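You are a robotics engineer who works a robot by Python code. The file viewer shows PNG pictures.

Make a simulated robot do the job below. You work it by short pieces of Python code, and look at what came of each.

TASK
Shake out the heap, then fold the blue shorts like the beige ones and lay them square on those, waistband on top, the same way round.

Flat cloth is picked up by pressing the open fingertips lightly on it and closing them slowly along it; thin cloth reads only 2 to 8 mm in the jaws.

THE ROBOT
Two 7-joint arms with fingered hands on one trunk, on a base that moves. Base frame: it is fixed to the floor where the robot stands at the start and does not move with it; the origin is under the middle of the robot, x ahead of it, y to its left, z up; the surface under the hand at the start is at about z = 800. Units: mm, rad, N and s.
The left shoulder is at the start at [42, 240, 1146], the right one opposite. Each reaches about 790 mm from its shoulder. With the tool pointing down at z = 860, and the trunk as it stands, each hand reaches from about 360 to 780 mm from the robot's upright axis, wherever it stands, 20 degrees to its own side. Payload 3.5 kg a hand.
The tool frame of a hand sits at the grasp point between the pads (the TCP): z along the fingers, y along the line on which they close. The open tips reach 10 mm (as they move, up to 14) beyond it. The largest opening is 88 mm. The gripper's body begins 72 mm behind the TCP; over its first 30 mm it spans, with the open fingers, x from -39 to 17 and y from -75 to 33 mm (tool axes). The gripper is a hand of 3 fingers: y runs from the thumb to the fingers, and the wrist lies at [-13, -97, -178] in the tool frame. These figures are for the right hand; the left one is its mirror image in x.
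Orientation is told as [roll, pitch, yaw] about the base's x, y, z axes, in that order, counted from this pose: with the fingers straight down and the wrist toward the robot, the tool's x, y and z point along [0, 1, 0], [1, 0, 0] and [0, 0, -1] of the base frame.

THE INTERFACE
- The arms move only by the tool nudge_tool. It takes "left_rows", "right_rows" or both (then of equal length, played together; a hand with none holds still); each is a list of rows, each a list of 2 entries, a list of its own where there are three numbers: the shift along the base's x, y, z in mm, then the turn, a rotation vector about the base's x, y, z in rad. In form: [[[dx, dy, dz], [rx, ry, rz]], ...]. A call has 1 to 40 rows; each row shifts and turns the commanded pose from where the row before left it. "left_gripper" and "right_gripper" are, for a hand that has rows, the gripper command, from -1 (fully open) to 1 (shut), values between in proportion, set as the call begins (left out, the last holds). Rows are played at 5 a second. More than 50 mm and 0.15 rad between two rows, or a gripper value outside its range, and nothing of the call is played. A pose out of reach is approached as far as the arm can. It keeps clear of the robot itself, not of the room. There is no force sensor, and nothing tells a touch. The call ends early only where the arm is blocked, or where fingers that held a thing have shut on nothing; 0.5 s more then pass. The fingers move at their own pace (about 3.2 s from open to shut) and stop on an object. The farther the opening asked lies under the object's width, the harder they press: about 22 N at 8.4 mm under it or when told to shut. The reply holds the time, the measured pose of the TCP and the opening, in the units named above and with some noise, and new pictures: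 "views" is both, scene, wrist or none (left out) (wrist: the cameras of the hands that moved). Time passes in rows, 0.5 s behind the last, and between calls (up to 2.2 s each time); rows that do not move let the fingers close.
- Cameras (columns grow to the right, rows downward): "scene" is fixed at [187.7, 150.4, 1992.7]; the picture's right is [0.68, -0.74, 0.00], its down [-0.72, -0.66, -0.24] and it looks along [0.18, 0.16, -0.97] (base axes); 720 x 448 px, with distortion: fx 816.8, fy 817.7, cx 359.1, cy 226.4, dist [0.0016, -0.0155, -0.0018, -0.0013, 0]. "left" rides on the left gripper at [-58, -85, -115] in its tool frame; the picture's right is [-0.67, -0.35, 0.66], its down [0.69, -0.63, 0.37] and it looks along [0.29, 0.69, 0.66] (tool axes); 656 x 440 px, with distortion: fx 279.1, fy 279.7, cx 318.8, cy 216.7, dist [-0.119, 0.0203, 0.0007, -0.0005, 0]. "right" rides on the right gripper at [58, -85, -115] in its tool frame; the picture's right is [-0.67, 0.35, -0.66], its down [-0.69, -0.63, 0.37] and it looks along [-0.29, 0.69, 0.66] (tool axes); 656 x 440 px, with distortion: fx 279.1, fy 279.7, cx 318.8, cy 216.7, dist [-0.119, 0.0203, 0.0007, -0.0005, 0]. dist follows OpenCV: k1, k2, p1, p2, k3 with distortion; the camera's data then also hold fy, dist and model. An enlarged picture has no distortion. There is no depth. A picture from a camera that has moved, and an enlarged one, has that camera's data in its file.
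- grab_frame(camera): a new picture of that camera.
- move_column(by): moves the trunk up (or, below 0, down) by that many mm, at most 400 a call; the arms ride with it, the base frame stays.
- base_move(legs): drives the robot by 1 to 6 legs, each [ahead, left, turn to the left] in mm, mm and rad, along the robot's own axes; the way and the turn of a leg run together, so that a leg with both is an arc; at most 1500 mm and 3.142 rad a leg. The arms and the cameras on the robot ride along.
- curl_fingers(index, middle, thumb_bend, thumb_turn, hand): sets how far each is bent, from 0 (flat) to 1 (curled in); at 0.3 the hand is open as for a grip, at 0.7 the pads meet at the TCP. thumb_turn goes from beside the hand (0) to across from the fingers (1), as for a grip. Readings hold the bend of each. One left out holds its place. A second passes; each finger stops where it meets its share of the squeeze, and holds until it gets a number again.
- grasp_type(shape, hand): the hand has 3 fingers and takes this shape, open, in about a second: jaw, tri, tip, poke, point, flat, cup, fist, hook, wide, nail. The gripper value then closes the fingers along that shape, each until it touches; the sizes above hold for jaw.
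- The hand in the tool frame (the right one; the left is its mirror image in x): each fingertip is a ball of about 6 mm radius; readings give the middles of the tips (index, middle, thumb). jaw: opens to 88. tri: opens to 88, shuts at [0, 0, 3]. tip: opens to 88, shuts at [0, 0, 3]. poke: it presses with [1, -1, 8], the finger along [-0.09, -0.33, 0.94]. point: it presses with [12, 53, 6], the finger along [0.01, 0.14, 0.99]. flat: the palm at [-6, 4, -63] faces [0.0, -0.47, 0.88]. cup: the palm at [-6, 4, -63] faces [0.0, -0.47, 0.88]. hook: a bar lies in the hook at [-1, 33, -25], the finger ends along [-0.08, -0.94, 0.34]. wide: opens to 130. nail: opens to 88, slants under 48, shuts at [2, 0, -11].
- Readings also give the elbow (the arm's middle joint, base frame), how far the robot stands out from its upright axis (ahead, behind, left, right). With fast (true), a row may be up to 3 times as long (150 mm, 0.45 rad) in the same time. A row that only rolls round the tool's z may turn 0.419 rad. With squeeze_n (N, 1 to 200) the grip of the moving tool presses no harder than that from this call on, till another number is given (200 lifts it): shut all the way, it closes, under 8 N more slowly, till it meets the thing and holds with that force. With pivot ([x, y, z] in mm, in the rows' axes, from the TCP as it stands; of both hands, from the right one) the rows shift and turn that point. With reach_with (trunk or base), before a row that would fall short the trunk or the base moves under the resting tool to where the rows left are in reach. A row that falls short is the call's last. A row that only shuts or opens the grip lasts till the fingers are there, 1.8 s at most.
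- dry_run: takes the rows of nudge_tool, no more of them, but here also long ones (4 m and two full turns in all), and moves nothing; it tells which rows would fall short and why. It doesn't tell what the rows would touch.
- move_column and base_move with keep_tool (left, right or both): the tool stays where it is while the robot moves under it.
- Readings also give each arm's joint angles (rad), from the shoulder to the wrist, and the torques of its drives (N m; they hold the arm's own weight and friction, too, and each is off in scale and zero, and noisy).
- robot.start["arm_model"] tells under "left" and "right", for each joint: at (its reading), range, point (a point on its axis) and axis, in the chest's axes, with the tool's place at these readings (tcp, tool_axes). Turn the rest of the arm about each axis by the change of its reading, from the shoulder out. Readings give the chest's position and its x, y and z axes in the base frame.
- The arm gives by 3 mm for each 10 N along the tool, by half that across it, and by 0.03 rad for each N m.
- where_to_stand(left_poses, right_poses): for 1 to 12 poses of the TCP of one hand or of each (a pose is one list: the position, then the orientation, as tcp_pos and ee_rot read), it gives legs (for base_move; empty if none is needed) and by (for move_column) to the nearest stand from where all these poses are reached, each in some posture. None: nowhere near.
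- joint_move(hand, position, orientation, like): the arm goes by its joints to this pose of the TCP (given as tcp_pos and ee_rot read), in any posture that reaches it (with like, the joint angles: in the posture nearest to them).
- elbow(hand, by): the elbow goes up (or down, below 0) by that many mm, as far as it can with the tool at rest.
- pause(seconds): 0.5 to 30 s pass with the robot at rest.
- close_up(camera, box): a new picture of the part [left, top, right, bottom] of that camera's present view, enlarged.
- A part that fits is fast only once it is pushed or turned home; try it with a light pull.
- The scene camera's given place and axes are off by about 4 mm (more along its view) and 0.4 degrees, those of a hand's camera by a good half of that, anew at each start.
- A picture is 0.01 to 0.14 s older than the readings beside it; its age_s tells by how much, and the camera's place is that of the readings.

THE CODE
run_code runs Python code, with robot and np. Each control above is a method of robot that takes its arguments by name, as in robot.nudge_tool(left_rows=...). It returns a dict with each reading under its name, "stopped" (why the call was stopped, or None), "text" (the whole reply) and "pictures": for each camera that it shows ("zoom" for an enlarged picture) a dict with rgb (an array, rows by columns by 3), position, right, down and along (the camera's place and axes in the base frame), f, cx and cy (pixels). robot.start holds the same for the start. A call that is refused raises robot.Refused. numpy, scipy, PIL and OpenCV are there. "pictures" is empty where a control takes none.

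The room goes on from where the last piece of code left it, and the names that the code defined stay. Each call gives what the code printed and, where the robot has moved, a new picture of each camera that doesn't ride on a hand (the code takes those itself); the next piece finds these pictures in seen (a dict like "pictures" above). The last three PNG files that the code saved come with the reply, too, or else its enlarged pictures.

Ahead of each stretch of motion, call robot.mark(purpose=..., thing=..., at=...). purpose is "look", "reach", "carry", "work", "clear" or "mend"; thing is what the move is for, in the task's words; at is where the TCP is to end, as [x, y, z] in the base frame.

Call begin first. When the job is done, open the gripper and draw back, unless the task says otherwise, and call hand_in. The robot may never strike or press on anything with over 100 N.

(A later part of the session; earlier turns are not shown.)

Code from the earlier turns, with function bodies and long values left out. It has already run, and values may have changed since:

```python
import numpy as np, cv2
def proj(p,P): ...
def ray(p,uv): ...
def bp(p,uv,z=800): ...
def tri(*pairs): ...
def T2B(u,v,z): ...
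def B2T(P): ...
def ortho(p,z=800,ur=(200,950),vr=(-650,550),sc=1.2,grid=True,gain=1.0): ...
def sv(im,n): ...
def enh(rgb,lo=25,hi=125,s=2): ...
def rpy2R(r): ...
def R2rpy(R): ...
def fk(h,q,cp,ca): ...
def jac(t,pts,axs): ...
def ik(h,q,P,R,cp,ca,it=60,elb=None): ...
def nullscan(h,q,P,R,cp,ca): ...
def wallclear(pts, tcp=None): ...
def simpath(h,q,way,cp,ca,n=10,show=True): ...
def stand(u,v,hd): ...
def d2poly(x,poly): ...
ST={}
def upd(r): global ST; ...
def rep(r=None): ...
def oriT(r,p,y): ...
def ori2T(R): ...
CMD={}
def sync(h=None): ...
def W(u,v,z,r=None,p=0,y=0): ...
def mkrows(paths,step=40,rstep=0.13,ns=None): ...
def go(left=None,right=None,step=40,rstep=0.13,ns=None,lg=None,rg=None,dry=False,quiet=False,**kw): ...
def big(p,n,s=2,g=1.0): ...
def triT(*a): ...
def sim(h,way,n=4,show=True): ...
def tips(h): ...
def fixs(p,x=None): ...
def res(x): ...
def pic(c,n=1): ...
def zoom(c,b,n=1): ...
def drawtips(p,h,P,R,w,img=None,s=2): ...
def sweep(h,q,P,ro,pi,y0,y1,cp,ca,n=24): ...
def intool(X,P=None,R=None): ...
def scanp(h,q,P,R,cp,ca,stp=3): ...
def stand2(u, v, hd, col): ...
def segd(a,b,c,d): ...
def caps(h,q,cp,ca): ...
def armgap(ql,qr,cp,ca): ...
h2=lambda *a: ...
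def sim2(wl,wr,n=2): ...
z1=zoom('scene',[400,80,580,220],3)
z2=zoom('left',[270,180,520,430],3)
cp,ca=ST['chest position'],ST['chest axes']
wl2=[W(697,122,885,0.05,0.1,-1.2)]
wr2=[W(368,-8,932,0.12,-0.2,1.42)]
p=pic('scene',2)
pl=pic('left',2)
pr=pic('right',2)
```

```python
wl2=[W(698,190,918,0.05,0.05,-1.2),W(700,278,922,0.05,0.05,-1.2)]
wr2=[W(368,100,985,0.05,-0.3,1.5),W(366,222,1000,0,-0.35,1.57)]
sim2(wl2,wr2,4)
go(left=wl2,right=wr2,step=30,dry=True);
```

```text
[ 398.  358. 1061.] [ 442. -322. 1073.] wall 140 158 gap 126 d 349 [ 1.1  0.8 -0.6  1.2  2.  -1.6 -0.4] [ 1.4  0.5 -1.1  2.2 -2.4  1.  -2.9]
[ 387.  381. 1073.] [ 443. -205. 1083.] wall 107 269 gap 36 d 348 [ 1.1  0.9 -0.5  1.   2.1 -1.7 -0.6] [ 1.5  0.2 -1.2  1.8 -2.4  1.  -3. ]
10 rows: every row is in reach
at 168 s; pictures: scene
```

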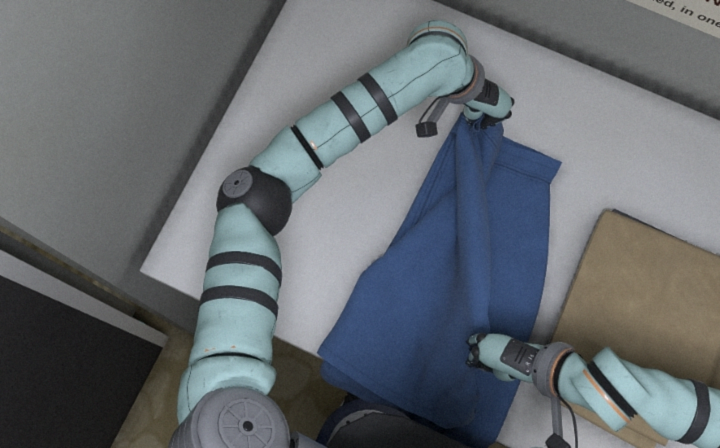

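```python
wl2=[W(698,190,918,0.05,0.05,-1.2),W(700,278,920,0.05,0.05,-1.2)]
wr2=[W(368,90,980,0.05,-0.3,1.5),W(368,190,985,0,-0.35,1.55)]
sim2(wl2,wr2,4)
robot.mark(purpose='mend',thing='blue shorts',at=T2B(700,278,920).round().tolist())
r=go(left=wl2,right=wr2,step=25)
p=pic('scene',2); sv(ortho(p,812,ur=(200,800),vr=(-300,400),sc=1.8),'a.png')
pl=pic('left',2); pr=pic('right',2); big(pl,'b.png',s=1.5); big(pr,'c.png',s=1.5,g=1.3)
```

```text
[ 398.  358. 1061.] [ 439. -333. 1070.] wall 140 155 gap 136 d 350 [ 1.1  0.8 -0.6  1.2  2.  -1.6 -0.4] [ 1.3  0.6 -1.1  2.2 -2.4  1.  -2.9]
[ 387.  380. 1072.] [ 444. -237. 1069.] wall 107 252 gap 69 d 350 [ 1.1  0.9 -0.5  1.   2.1 -1.7 -0.6] [ 1.4  0.3 -1.2  1.9 -2.5  1.  -2.9]
left tcp [699.9 279.7 919.3] rot [ 0.045  0.044 -0.897] w 0.0 elb [ 383.  385. 1071.] clr 103 q [ 1.1   0.89 -0.54  1.02  2.08 -1.66 -0.55]
right tcp [368.5 191.3 984.9] rot [ 0.003 -0.344  1.848] w 0.0 elb [ 455. -238. 1134.] clr 296 q [ 1.63  0.33 -1.34  1.96 -2.43  0.78 -2.66]
t 170.4 base [ 78. -29.] 0.301 chest [  97.  -28. 1146.]
["left joints allow a turn about the tool's z of: [0.349, -2.618]", "right joints allow a turn about the tool's z of: [0.349, -0.175]"]
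at 172 s; pictures: scene, a.png, b.png, c.png
```

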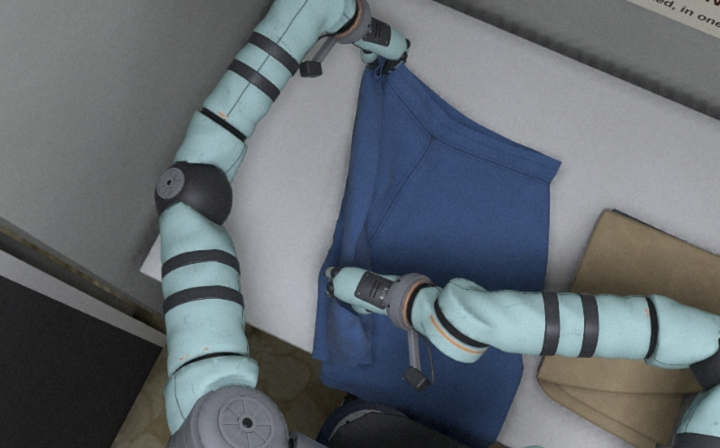

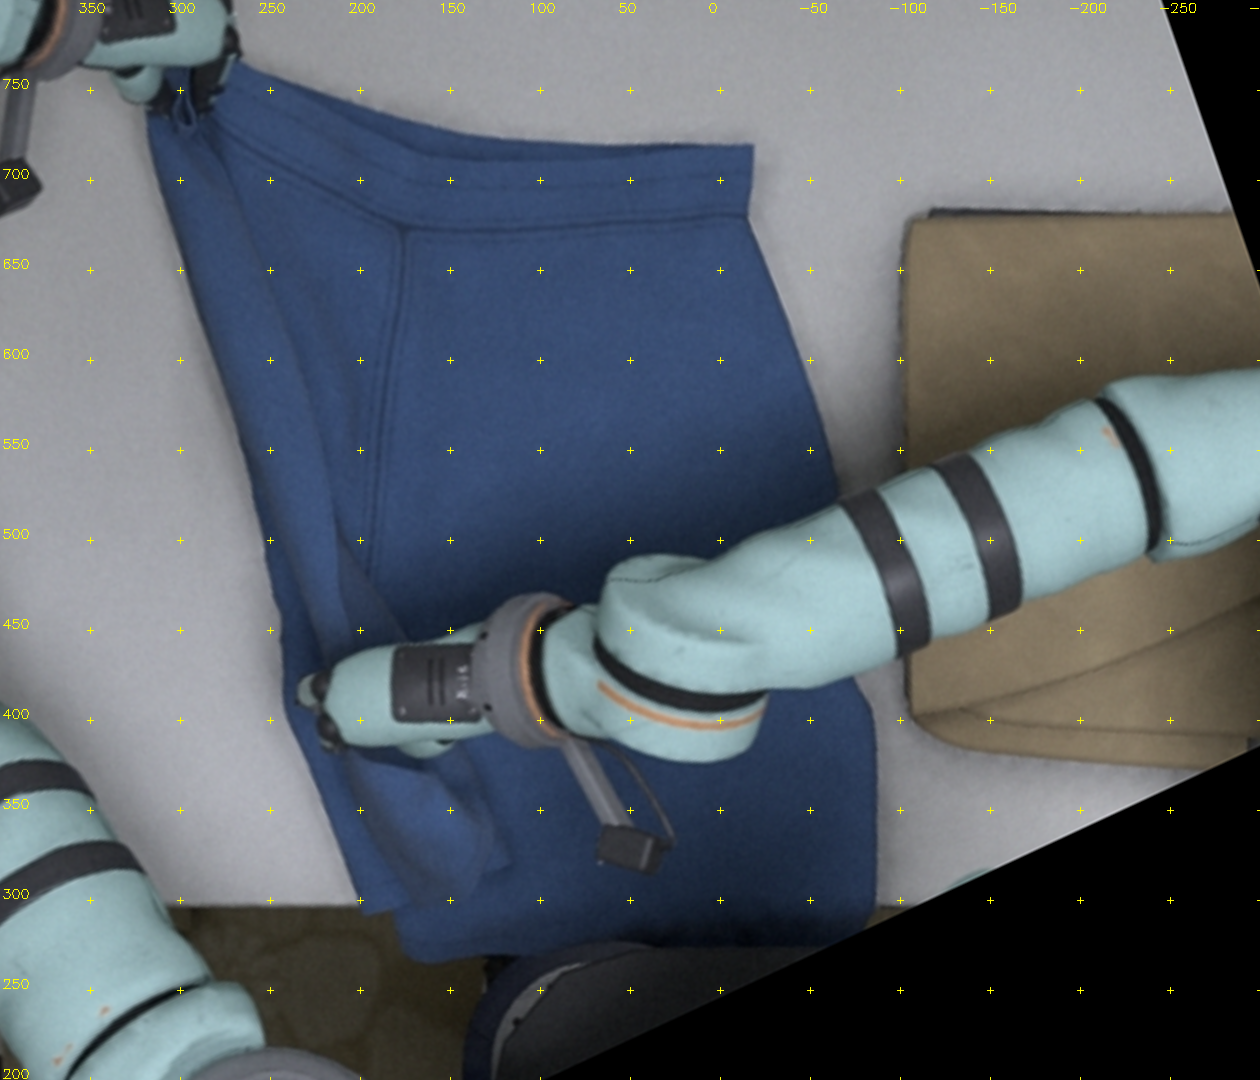

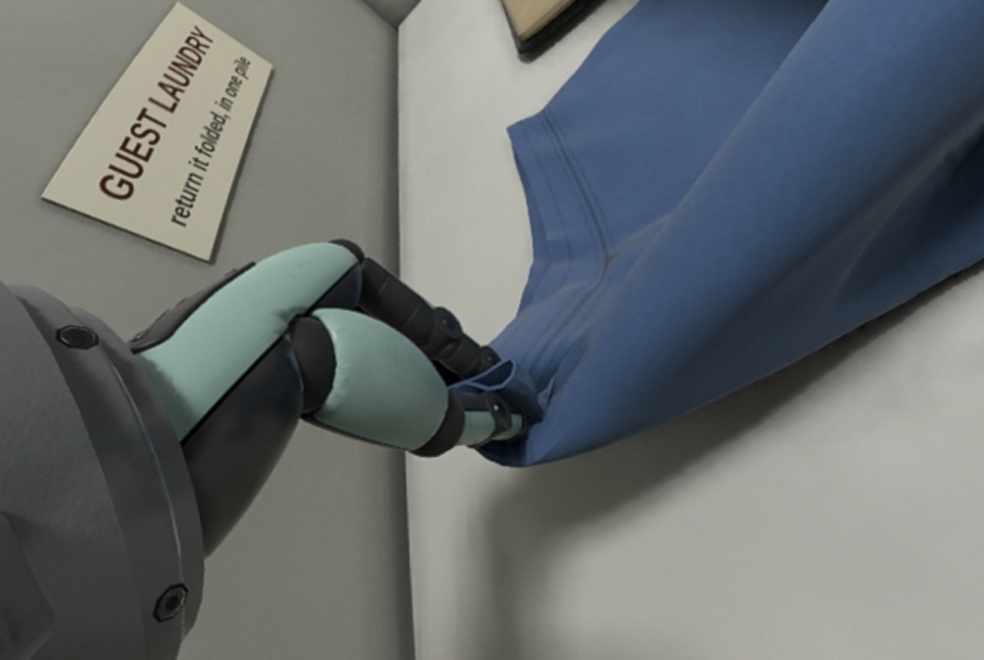

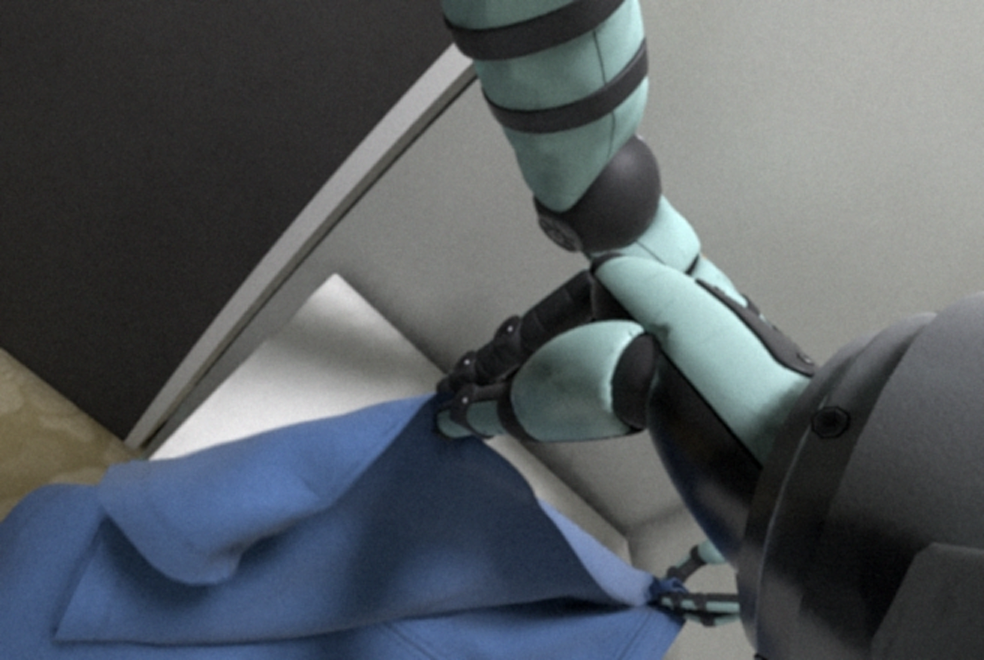

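```python
z1=zoom('scene',[340,40,580,190],3); sv(enh(z1['rgb'],20,150,2),'a.png')
z2=zoom('left',[270,60,520,330],3); sv(enh(z2['rgb'],20,170,2),'b.png')
print(z1['rgb'].shape,z2['rgb'].shape)
```

```text
(450, 720, 3) (444, 656, 3)
at 172 s; pictures: a.png, b.png
```

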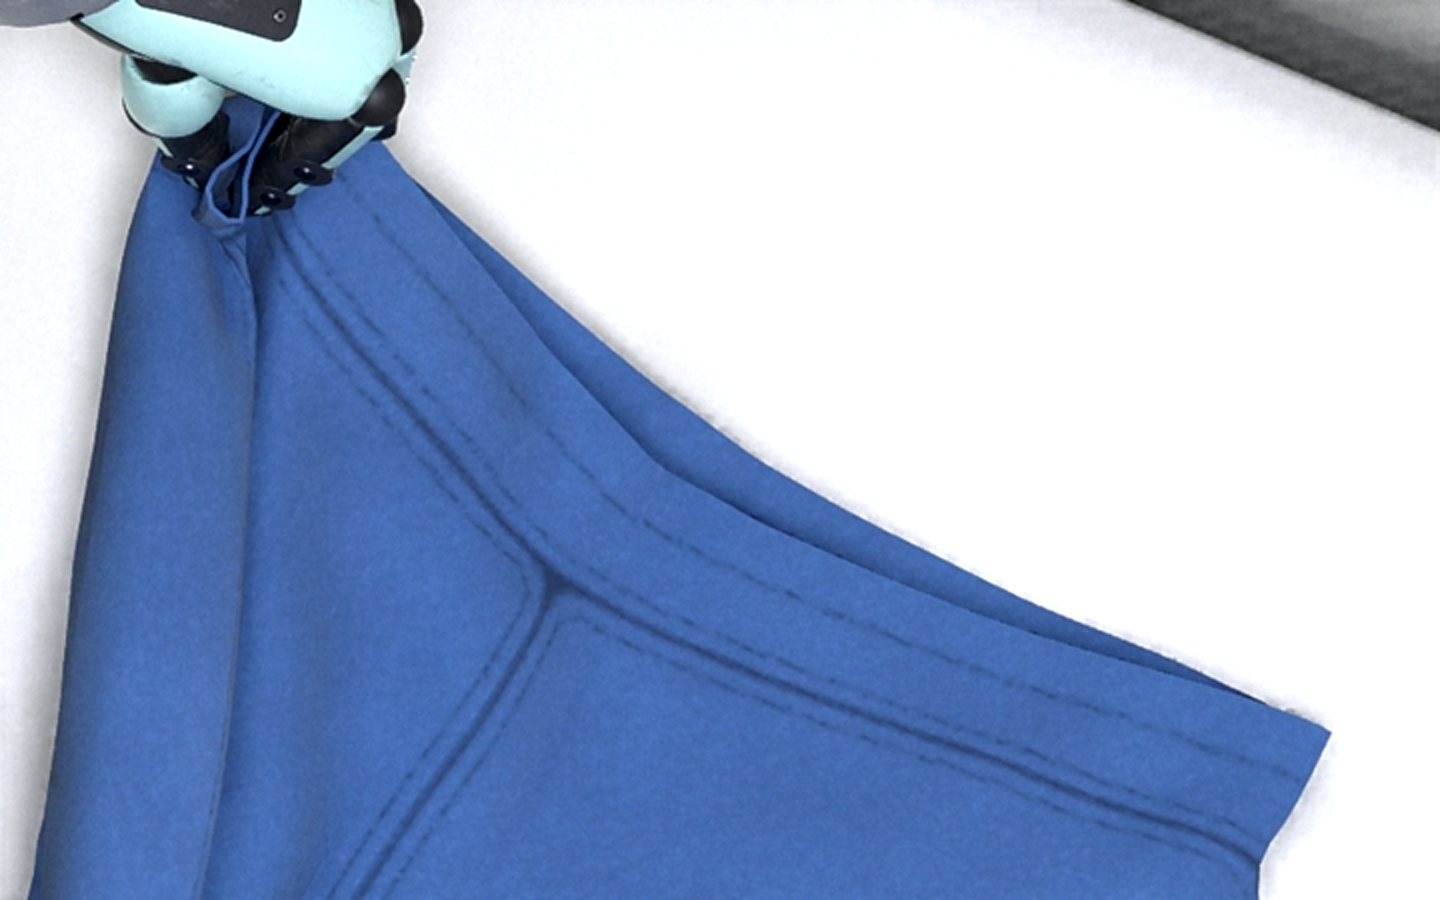

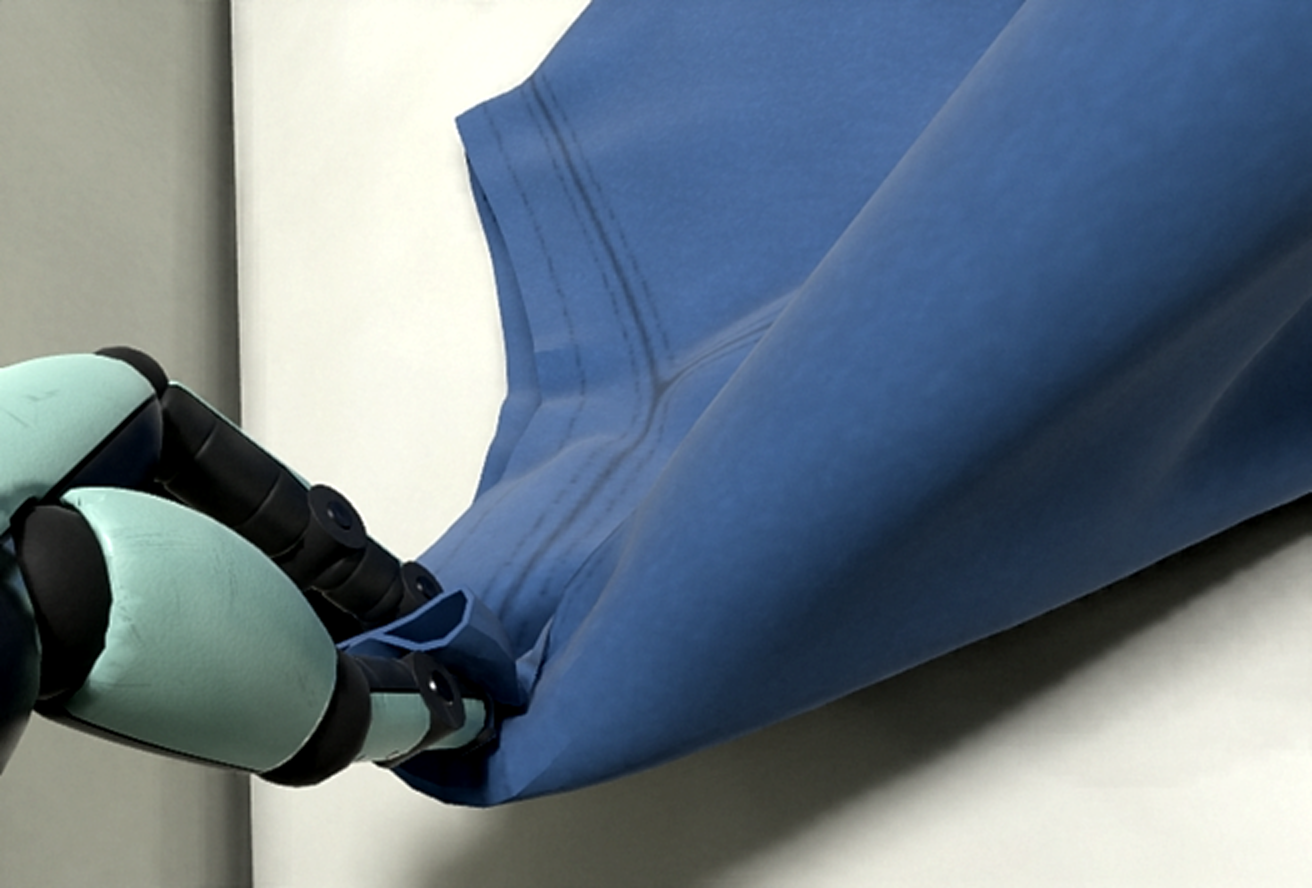

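```python
a,e=triT((z1,(553/2,583/2)),(z2,(660/2,385/2))); print('seam/wb',a,e)
b,e=triT((z1,(665/2,468/2)),(z2,(540/2,400/2))); print('seam top',b,e)
c,e=triT((z1,(1330/2,733/2)),(z2,(456/2,119/2))); print('corner',c,e)
d,e=triT((z1,(1260/2,865/2)),(z2,(530/2,80/2))); print('wb low right',d,e)
T=np.array([B2T(t) for t in tips('left')]); print(T.round(1))
print(np.linalg.norm(a-d),np.linalg.norm(b-c),np.linalg.norm(T[:2].mean(0)-(a+b)/2))
```

```text
seam/wb [672.  175.7 817.3] [1.4, 1.4]
seam top [709.3 162.  824.7] [0.9, 0.9]
corner [721.1 -19.6 810.2] [1.2, 1.2]
wb low right [684.8 -17.4 801.5] [1.8, 1.8]
[[694.4 276.2 916.1]
 [708.1 280.5 915.1]
 [696.6 288.2 915.9]]
194.16768526199203 182.55971625744823 145.08633956331178
at 172 s; pictures: none, as the robot has not moved
```

```python
wl2=[W(700,240,885,0.05,0.08,-1.2),W(700,175,868,0.05,0.15,-1.2),W(700,118,852,0.05,0.22,-1.2)]
wr2=[W(370,155,962,0.03,-0.33,1.55),W(370,85,950,0.08,-0.28,1.5),W(369,15,928,0.15,-0.2,1.45)]
sim2(wl2,wr2,4)
d=go(left=wl2,right=wr2,step=25,dry=True)
if 'every row' in d['text']:
    robot.mark(purpose='work',thing='blue shorts',at=T2B(700,70,832).round().tolist())
    r=go(left=wl2,right=wr2,step=22)
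    p=pic('scene',2); sv(ortho(p,815,ur=(200,800),vr=(-300,400),sc=1.8),'a.png')
    pl=pic('left',2); pr=pic('right',2); big(pl,'b.png',s=1.5); big(pr,'c.png',s=1.5,g=1.3)
```

```text
[ 391.  367. 1052.] [ 457. -272. 1119.] wall 110 285 gap 93 d 349 [ 1.1  0.8 -0.6  1.   2.  -1.6 -0.5] [ 1.6  0.4 -1.4  2.  -2.4  0.7 -2.7]
[ 407.  335. 1046.] [ 448. -337. 1122.] wall 138 223 gap 134 d 352 [ 1.1  0.7 -0.7  1.1  1.8 -1.5 -0.4] [ 1.5  0.6 -1.4  2.2 -2.4  0.7 -2.7]
[ 424.  294. 1045.] [ 427. -398. 1133.] wall 172 162 gap 177 d 355 [ 1.2  0.6 -0.8  1.   1.7 -1.5 -0.3] [ 1.5  0.8 -1.5  2.3 -2.2  0.7 -2.8]
9 rows: every row is in reach
left tcp [700.2 118.  852. ] rot [ 0.049  0.213 -0.897] w 0.0 elb [ 421.  299. 1048.] clr 201 q [ 1.2   0.6  -0.8   1.04  1.76 -1.49 -0.27]
right tcp [369.8  15.1 928.2] rot [ 0.147 -0.201  1.747] w 0.0 elb [ 428. -395. 1149.] clr 163 q [ 1.53  0.85 -1.52  2.33 -2.26  0.61 -2.7 ]
t 175.0 base [ 78. -29.] 0.303 chest [  97.  -30. 1146.]
["left joints allow a turn about the tool's z of: [0.349, -2.618]", "right joints allow a turn about the tool's z of: [0.524, -0.175]"]
at 176 s; pictures: scene, a.png, b.png, c.png
```

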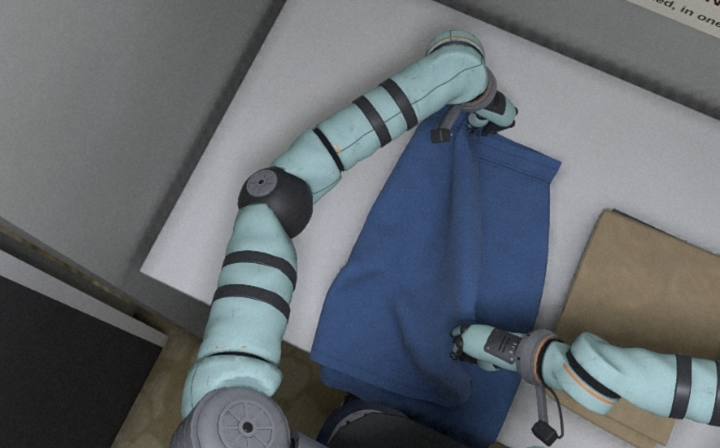

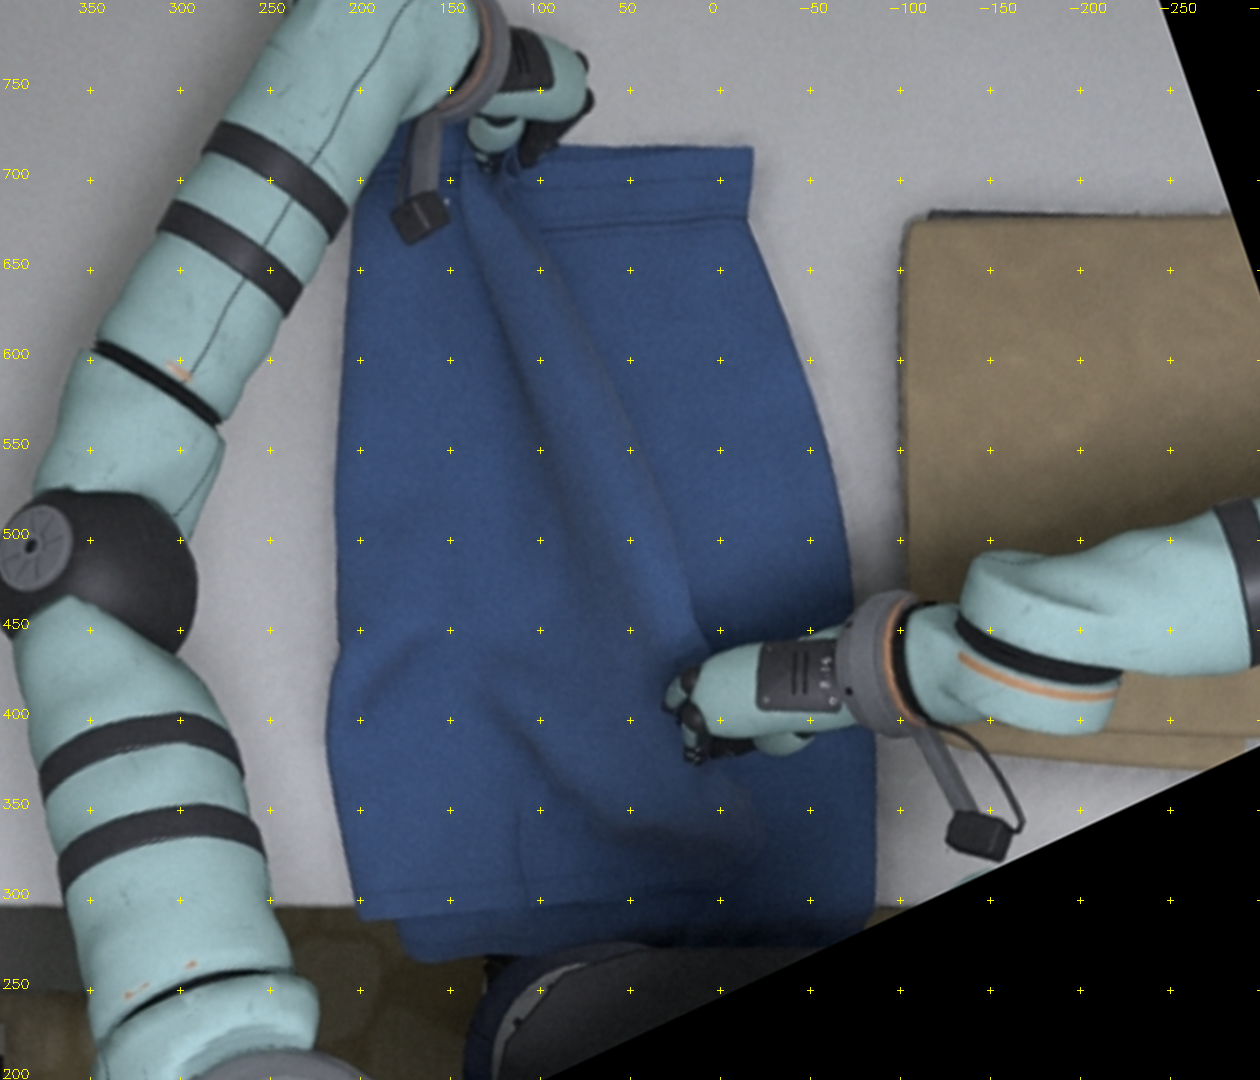

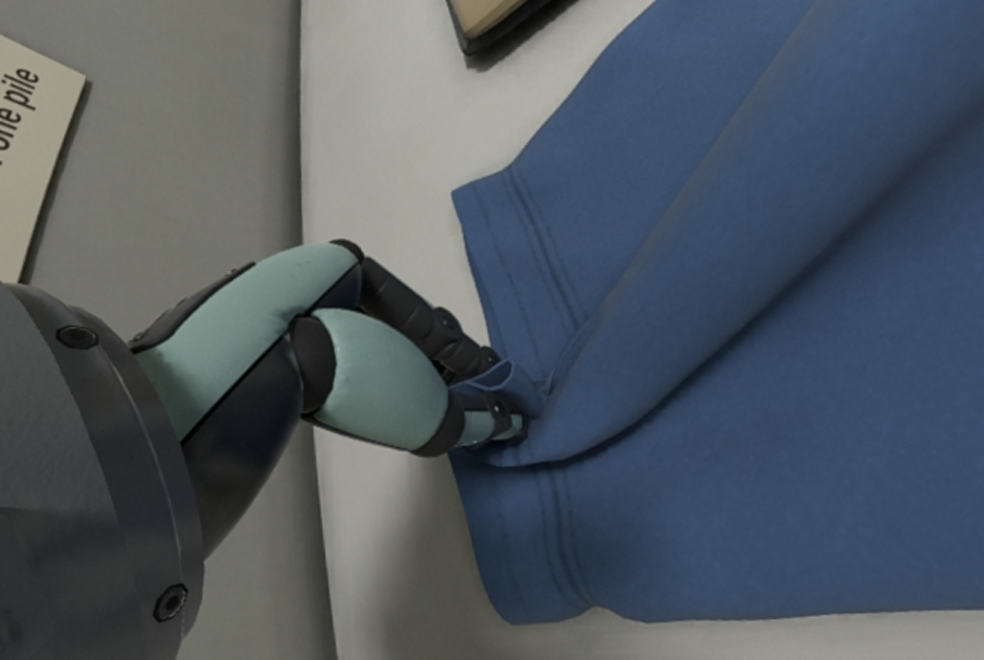

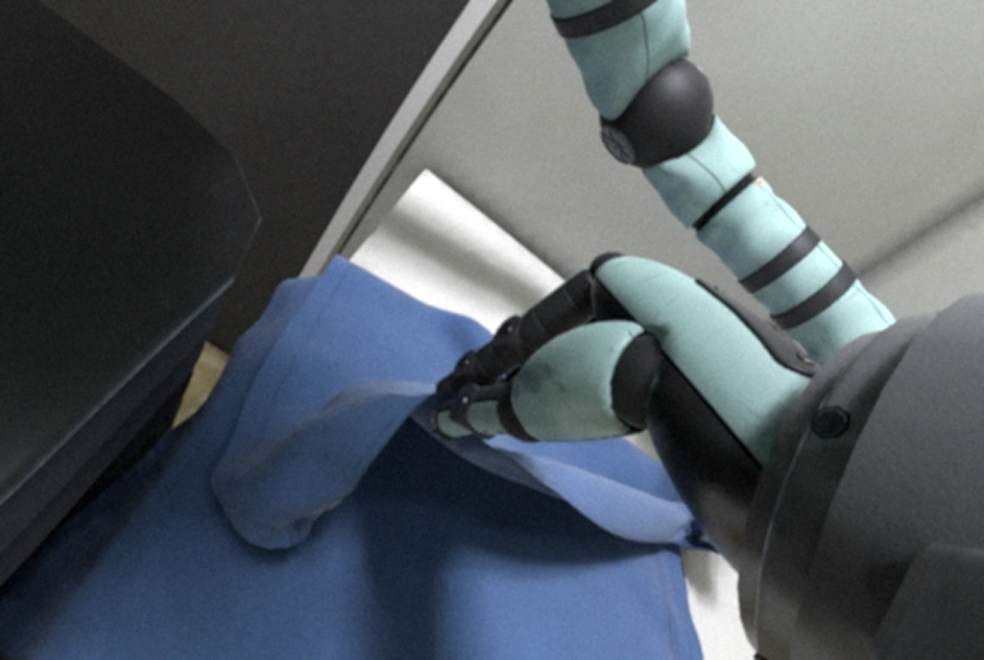

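```python
wl2=[W(694,72,845,0.05,0.3,-1.2),W(691,58,840,0.05,0.35,-1.2)]
wr2=[W(365,-45,915,0.18,-0.18,1.45),W(362,-72,875,0.2,-0.17,1.45)]
sim2(wl2,wr2,4)
d=go(left=wl2,right=wr2,step=25,dry=True)
if 'every row' in d['text']:
    r=go(left=wl2,right=wr2,step=18)
    p=pic('scene',2); sv(ortho(p,815,ur=(200,800),vr=(-300,400),sc=1.8),'a.png')
    pl=pic('left',2); pr=pic('right',2); big(pl,'b.png',s=1.5); big(pr,'c.png',s=1.5,g=1.3)
```

```text
[ 435.  256. 1052.] [ 401. -445. 1166.] wall 210 115 gap 212 d 356 [ 1.3  0.5 -0.9  1.   1.7 -1.5 -0.2] [ 1.5  1.1 -1.6  2.4 -2.1  0.5 -2.9]
[ 439.  238. 1055.] [ 389. -460. 1152.] wall 246 100 gap 227 d 355 [ 1.3  0.4 -0.9  0.9  1.7 -1.5 -0.1] [ 1.5  1.1 -1.7  2.4 -2.   0.4 -3. ]
5 rows: every row is in reach
left tcp [691.3  56.3 839.9] rot [ 0.052  0.344 -0.897] w 0.0 elb [ 437.  242. 1055.] clr 259 q [ 1.3   0.43 -0.91  0.93  1.68 -1.54 -0.13]
right tcp [362.8 -73.4 875.2] rot [ 0.202 -0.175  1.744] w 0.0 elb [ 399. -440. 1192.] clr 117 q [ 1.67  1.06 -1.97  2.37 -2.26  0.2  -2.62]
t 178.1 base [ 78. -29.] 0.303 chest [  97.  -31. 1146.]
["left joints allow a turn about the tool's z of: [0.349, -2.094]", "right joints allow a turn about the tool's z of: [0.349, -2.269]"]
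at 178 s; pictures: scene, a.png, b.png, c.png
```

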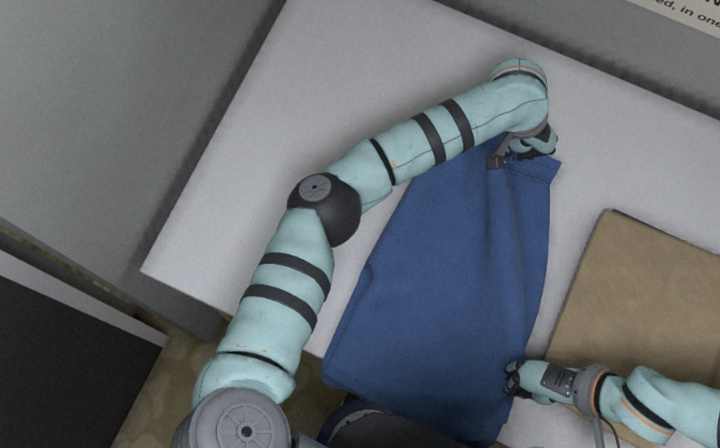

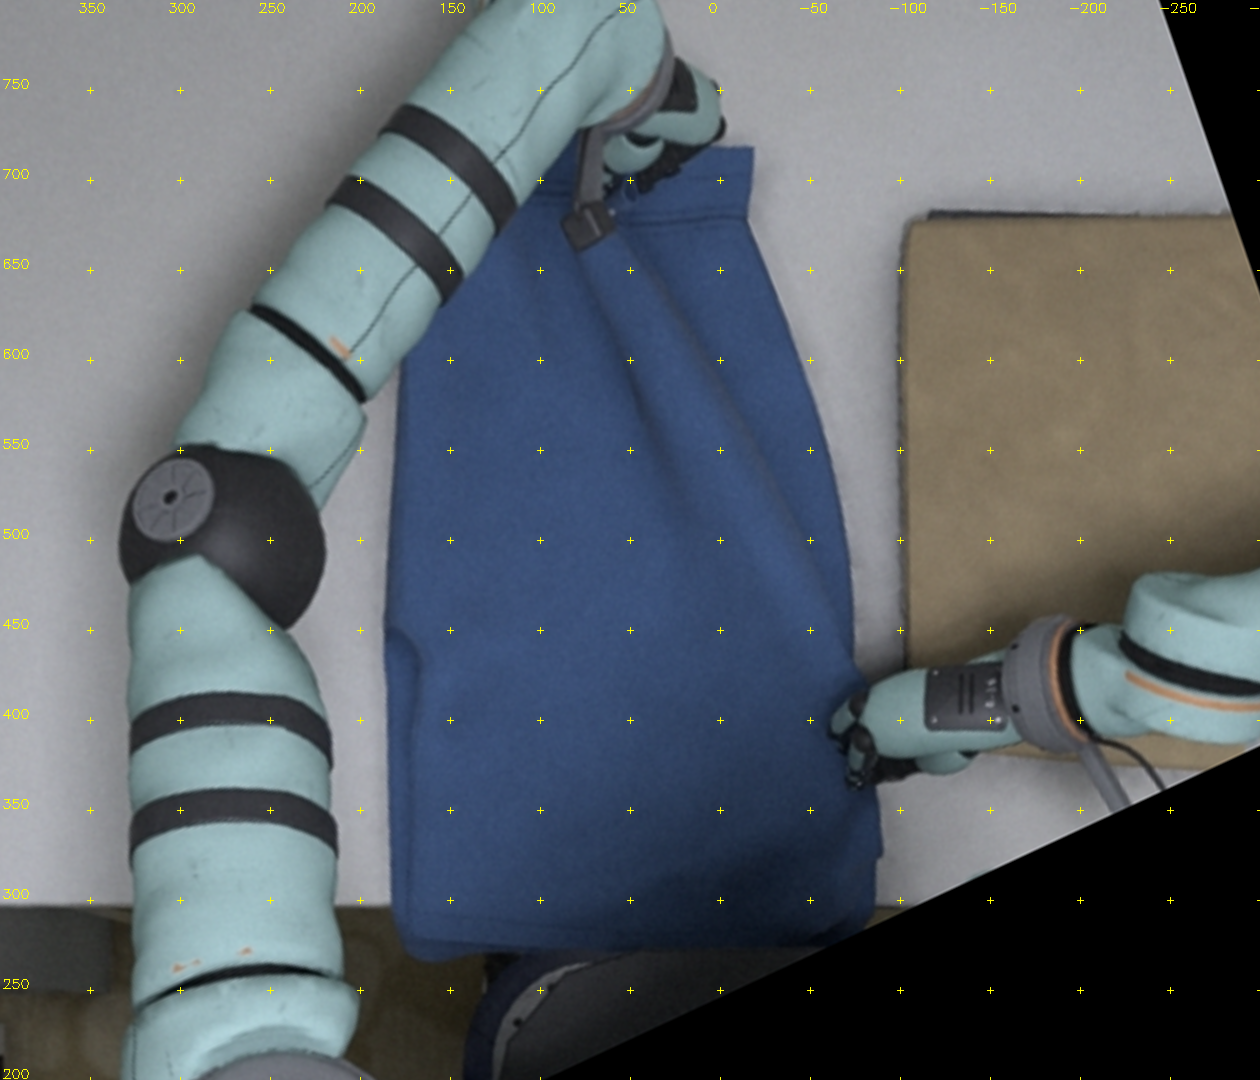

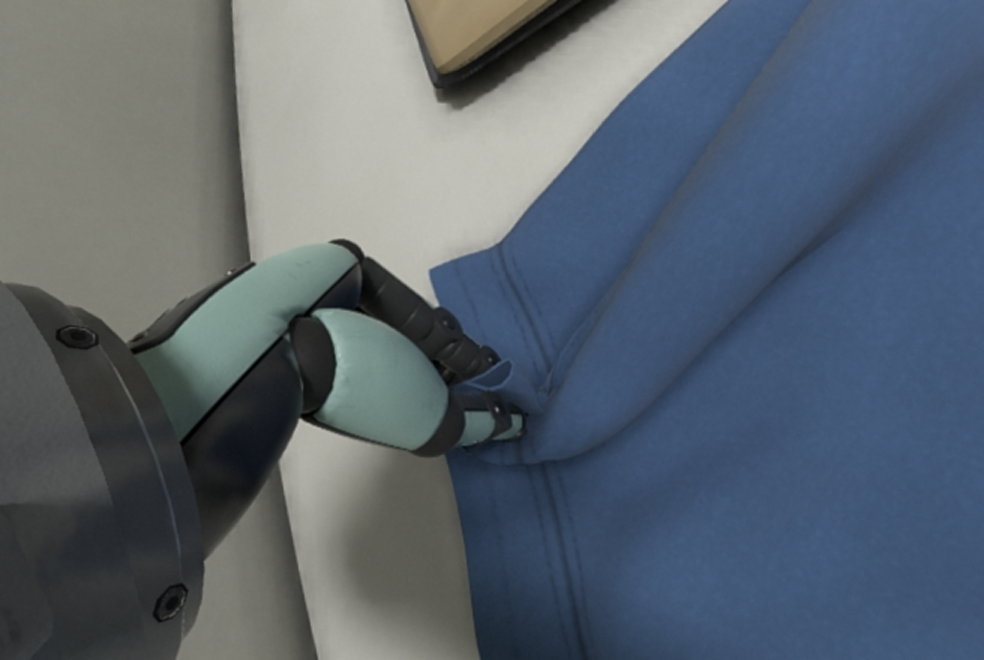

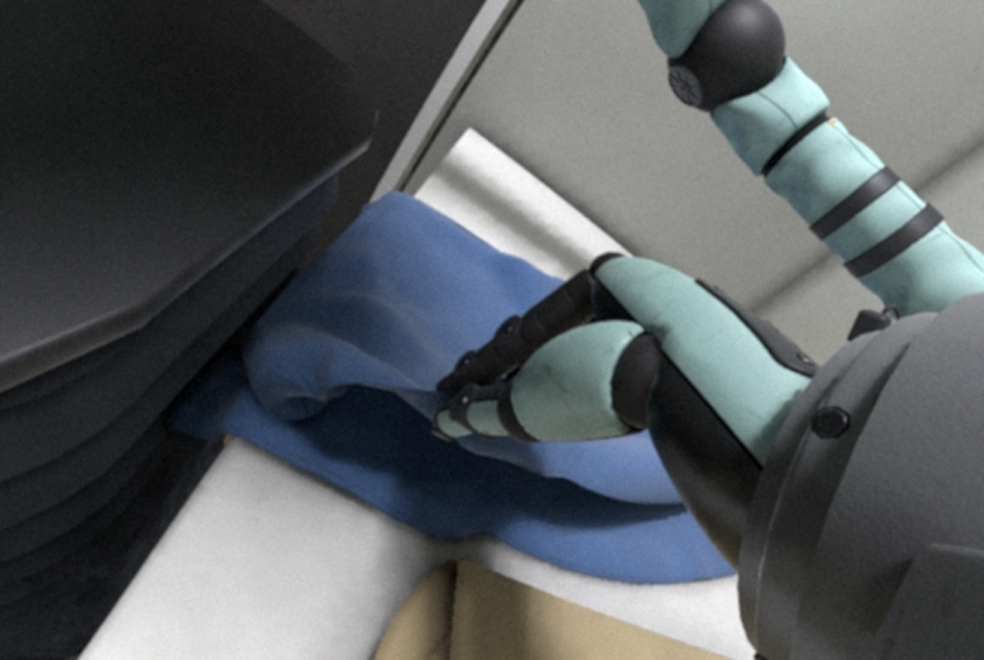

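```python
z1=zoom('right',[100,180,330,335],3); sv(enh(z1['rgb'],10,130,2),'a.png')
z2=zoom('scene',[420,330,600,448],3); sv(enh(z2['rgb'],10,120,2),'b.png')
print(np.round([B2T(t) for t in tips('right')],1))
```

```text
[[357.3 -66.5 873.5]
 [372.6 -72.9 868.3]
 [361.2 -77.5 870.4]]
at 178 s; pictures: a.png, b.png
```

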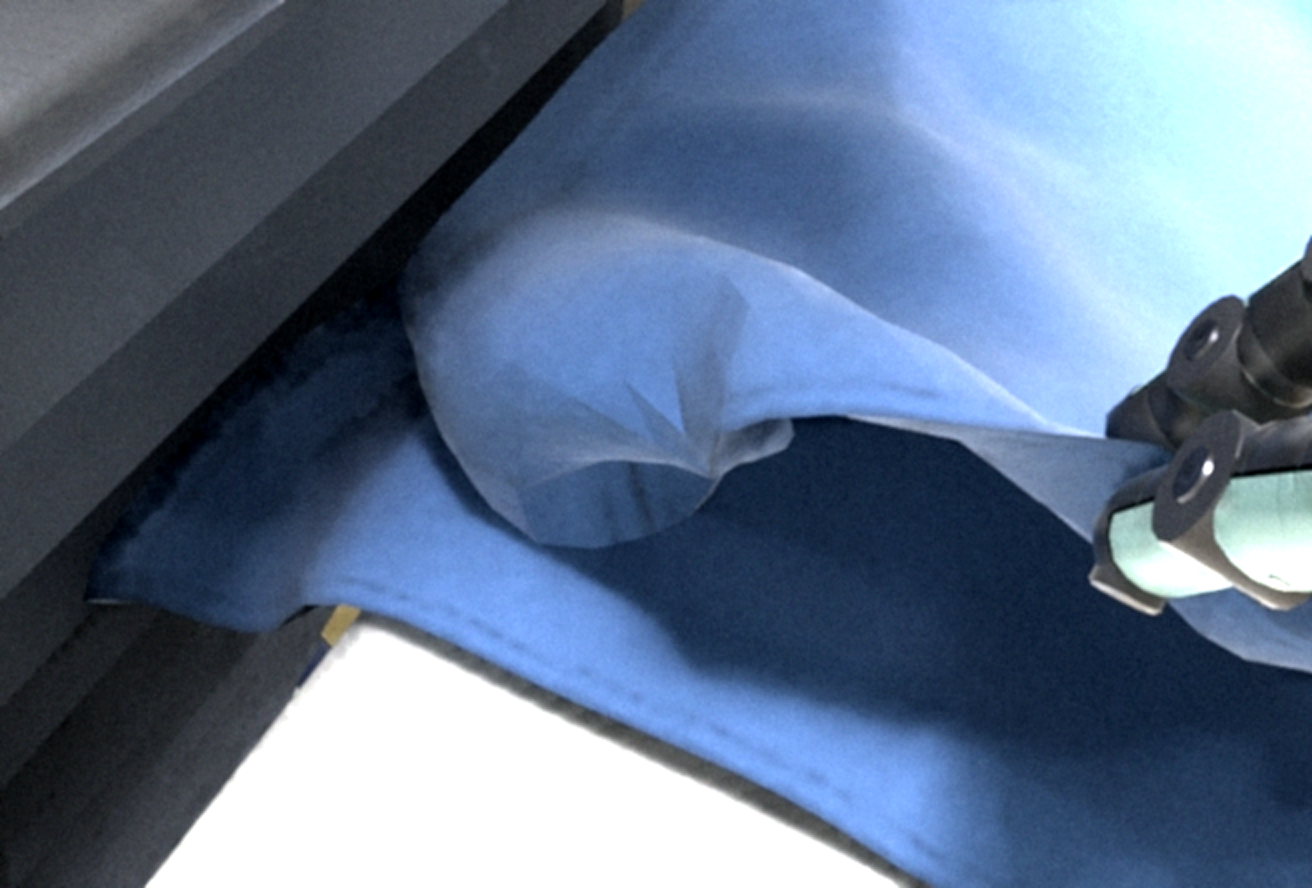

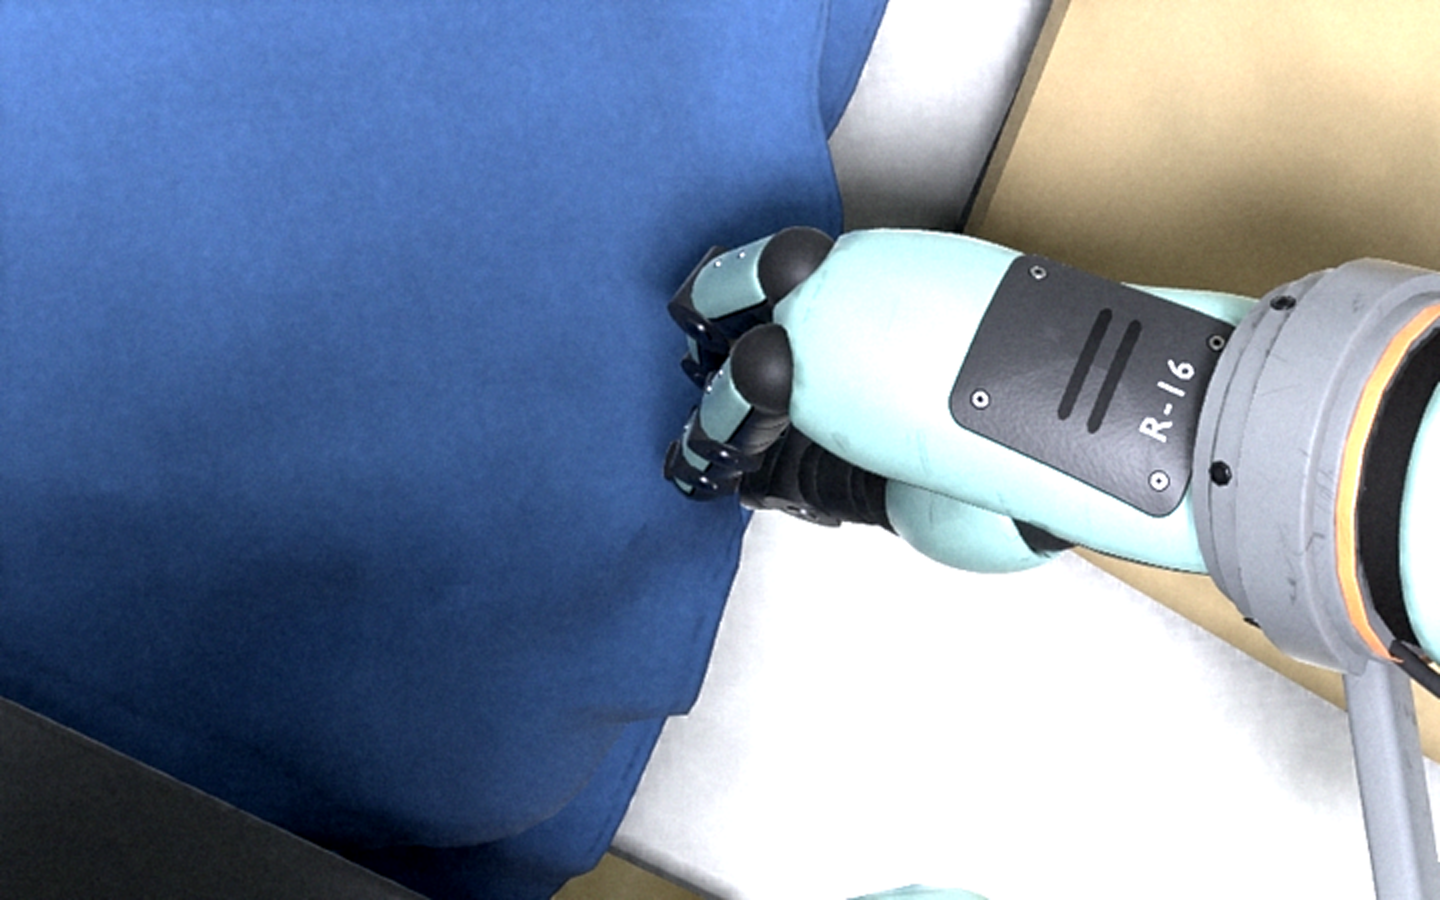

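```python
wl2=[W(690,55,838,0.05,0.35,-1.2)]
wr2=[W(358,-72,832,0.2,-0.17,1.45)]
r=go(left=wl2,right=wr2,step=15,quiet=True)
robot.mark(purpose='clear',thing='blue shorts',at=T2B(680,10,905).round().tolist())
wl2=[W(690,53,840),W(690,22,865),W(680,10,905,0.05,0.25,-1.2)]
wr2=[W(358,-74,832),W(358,-88,845,0.2,-0.15,1.45),W(375,-88,890,0.2,-0.15,1.45)]
sim2(wl2,[(a,b if b is not None else CMD['right'][1]) for a,b in wr2],3) if False else None
d=go(left=wl2,right=wr2,ns=[6,3,3],dry=True)
if 'every row' in d['text']:
    r=go(left=wl2,right=wr2,ns=[6,3,3],lg=-0.1,rg=-0.1)
    p=pic('scene',2); sv(ortho(p,815,ur=(200,800),vr=(-300,400),sc=1.8),'a.png')
    pl=pic('left',2); pr=pic('right',2); big(pl,'b.png',s=1.5); big(pr,'c.png',s=1.5,g=1.3)
```

```text
["left joints allow a turn about the tool's z of: [0.349, -2.094]", "right joints allow a turn about the tool's z of: [0.524, -2.094]"]
12 rows: every row is in reach
left tcp [680.3  12.3 903.2] rot [ 0.045  0.251 -0.901] w 49.0 elb [ 442.  243. 1074.] clr 257 q [ 1.35  0.46 -0.87  1.09  1.74 -1.59  0.04]
right tcp [375.9 -88.5 890.7] rot [ 0.201 -0.15   1.744] w 48.6 elb [ 397. -425. 1245.] clr 133 q [ 1.9   1.05 -2.18  2.35 -2.12  0.03 -2.61]
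t 183.9 base [ 78. -29.] 0.301 chest [  97.  -31. 1146.]
["left joints allow a turn about the tool's z of: [0.524, -2.269]", "right joints allow a turn about the tool's z of: [0.349, -2.269]"]
at 184 s; pictures: scene, a.png, b.png, c.png
```

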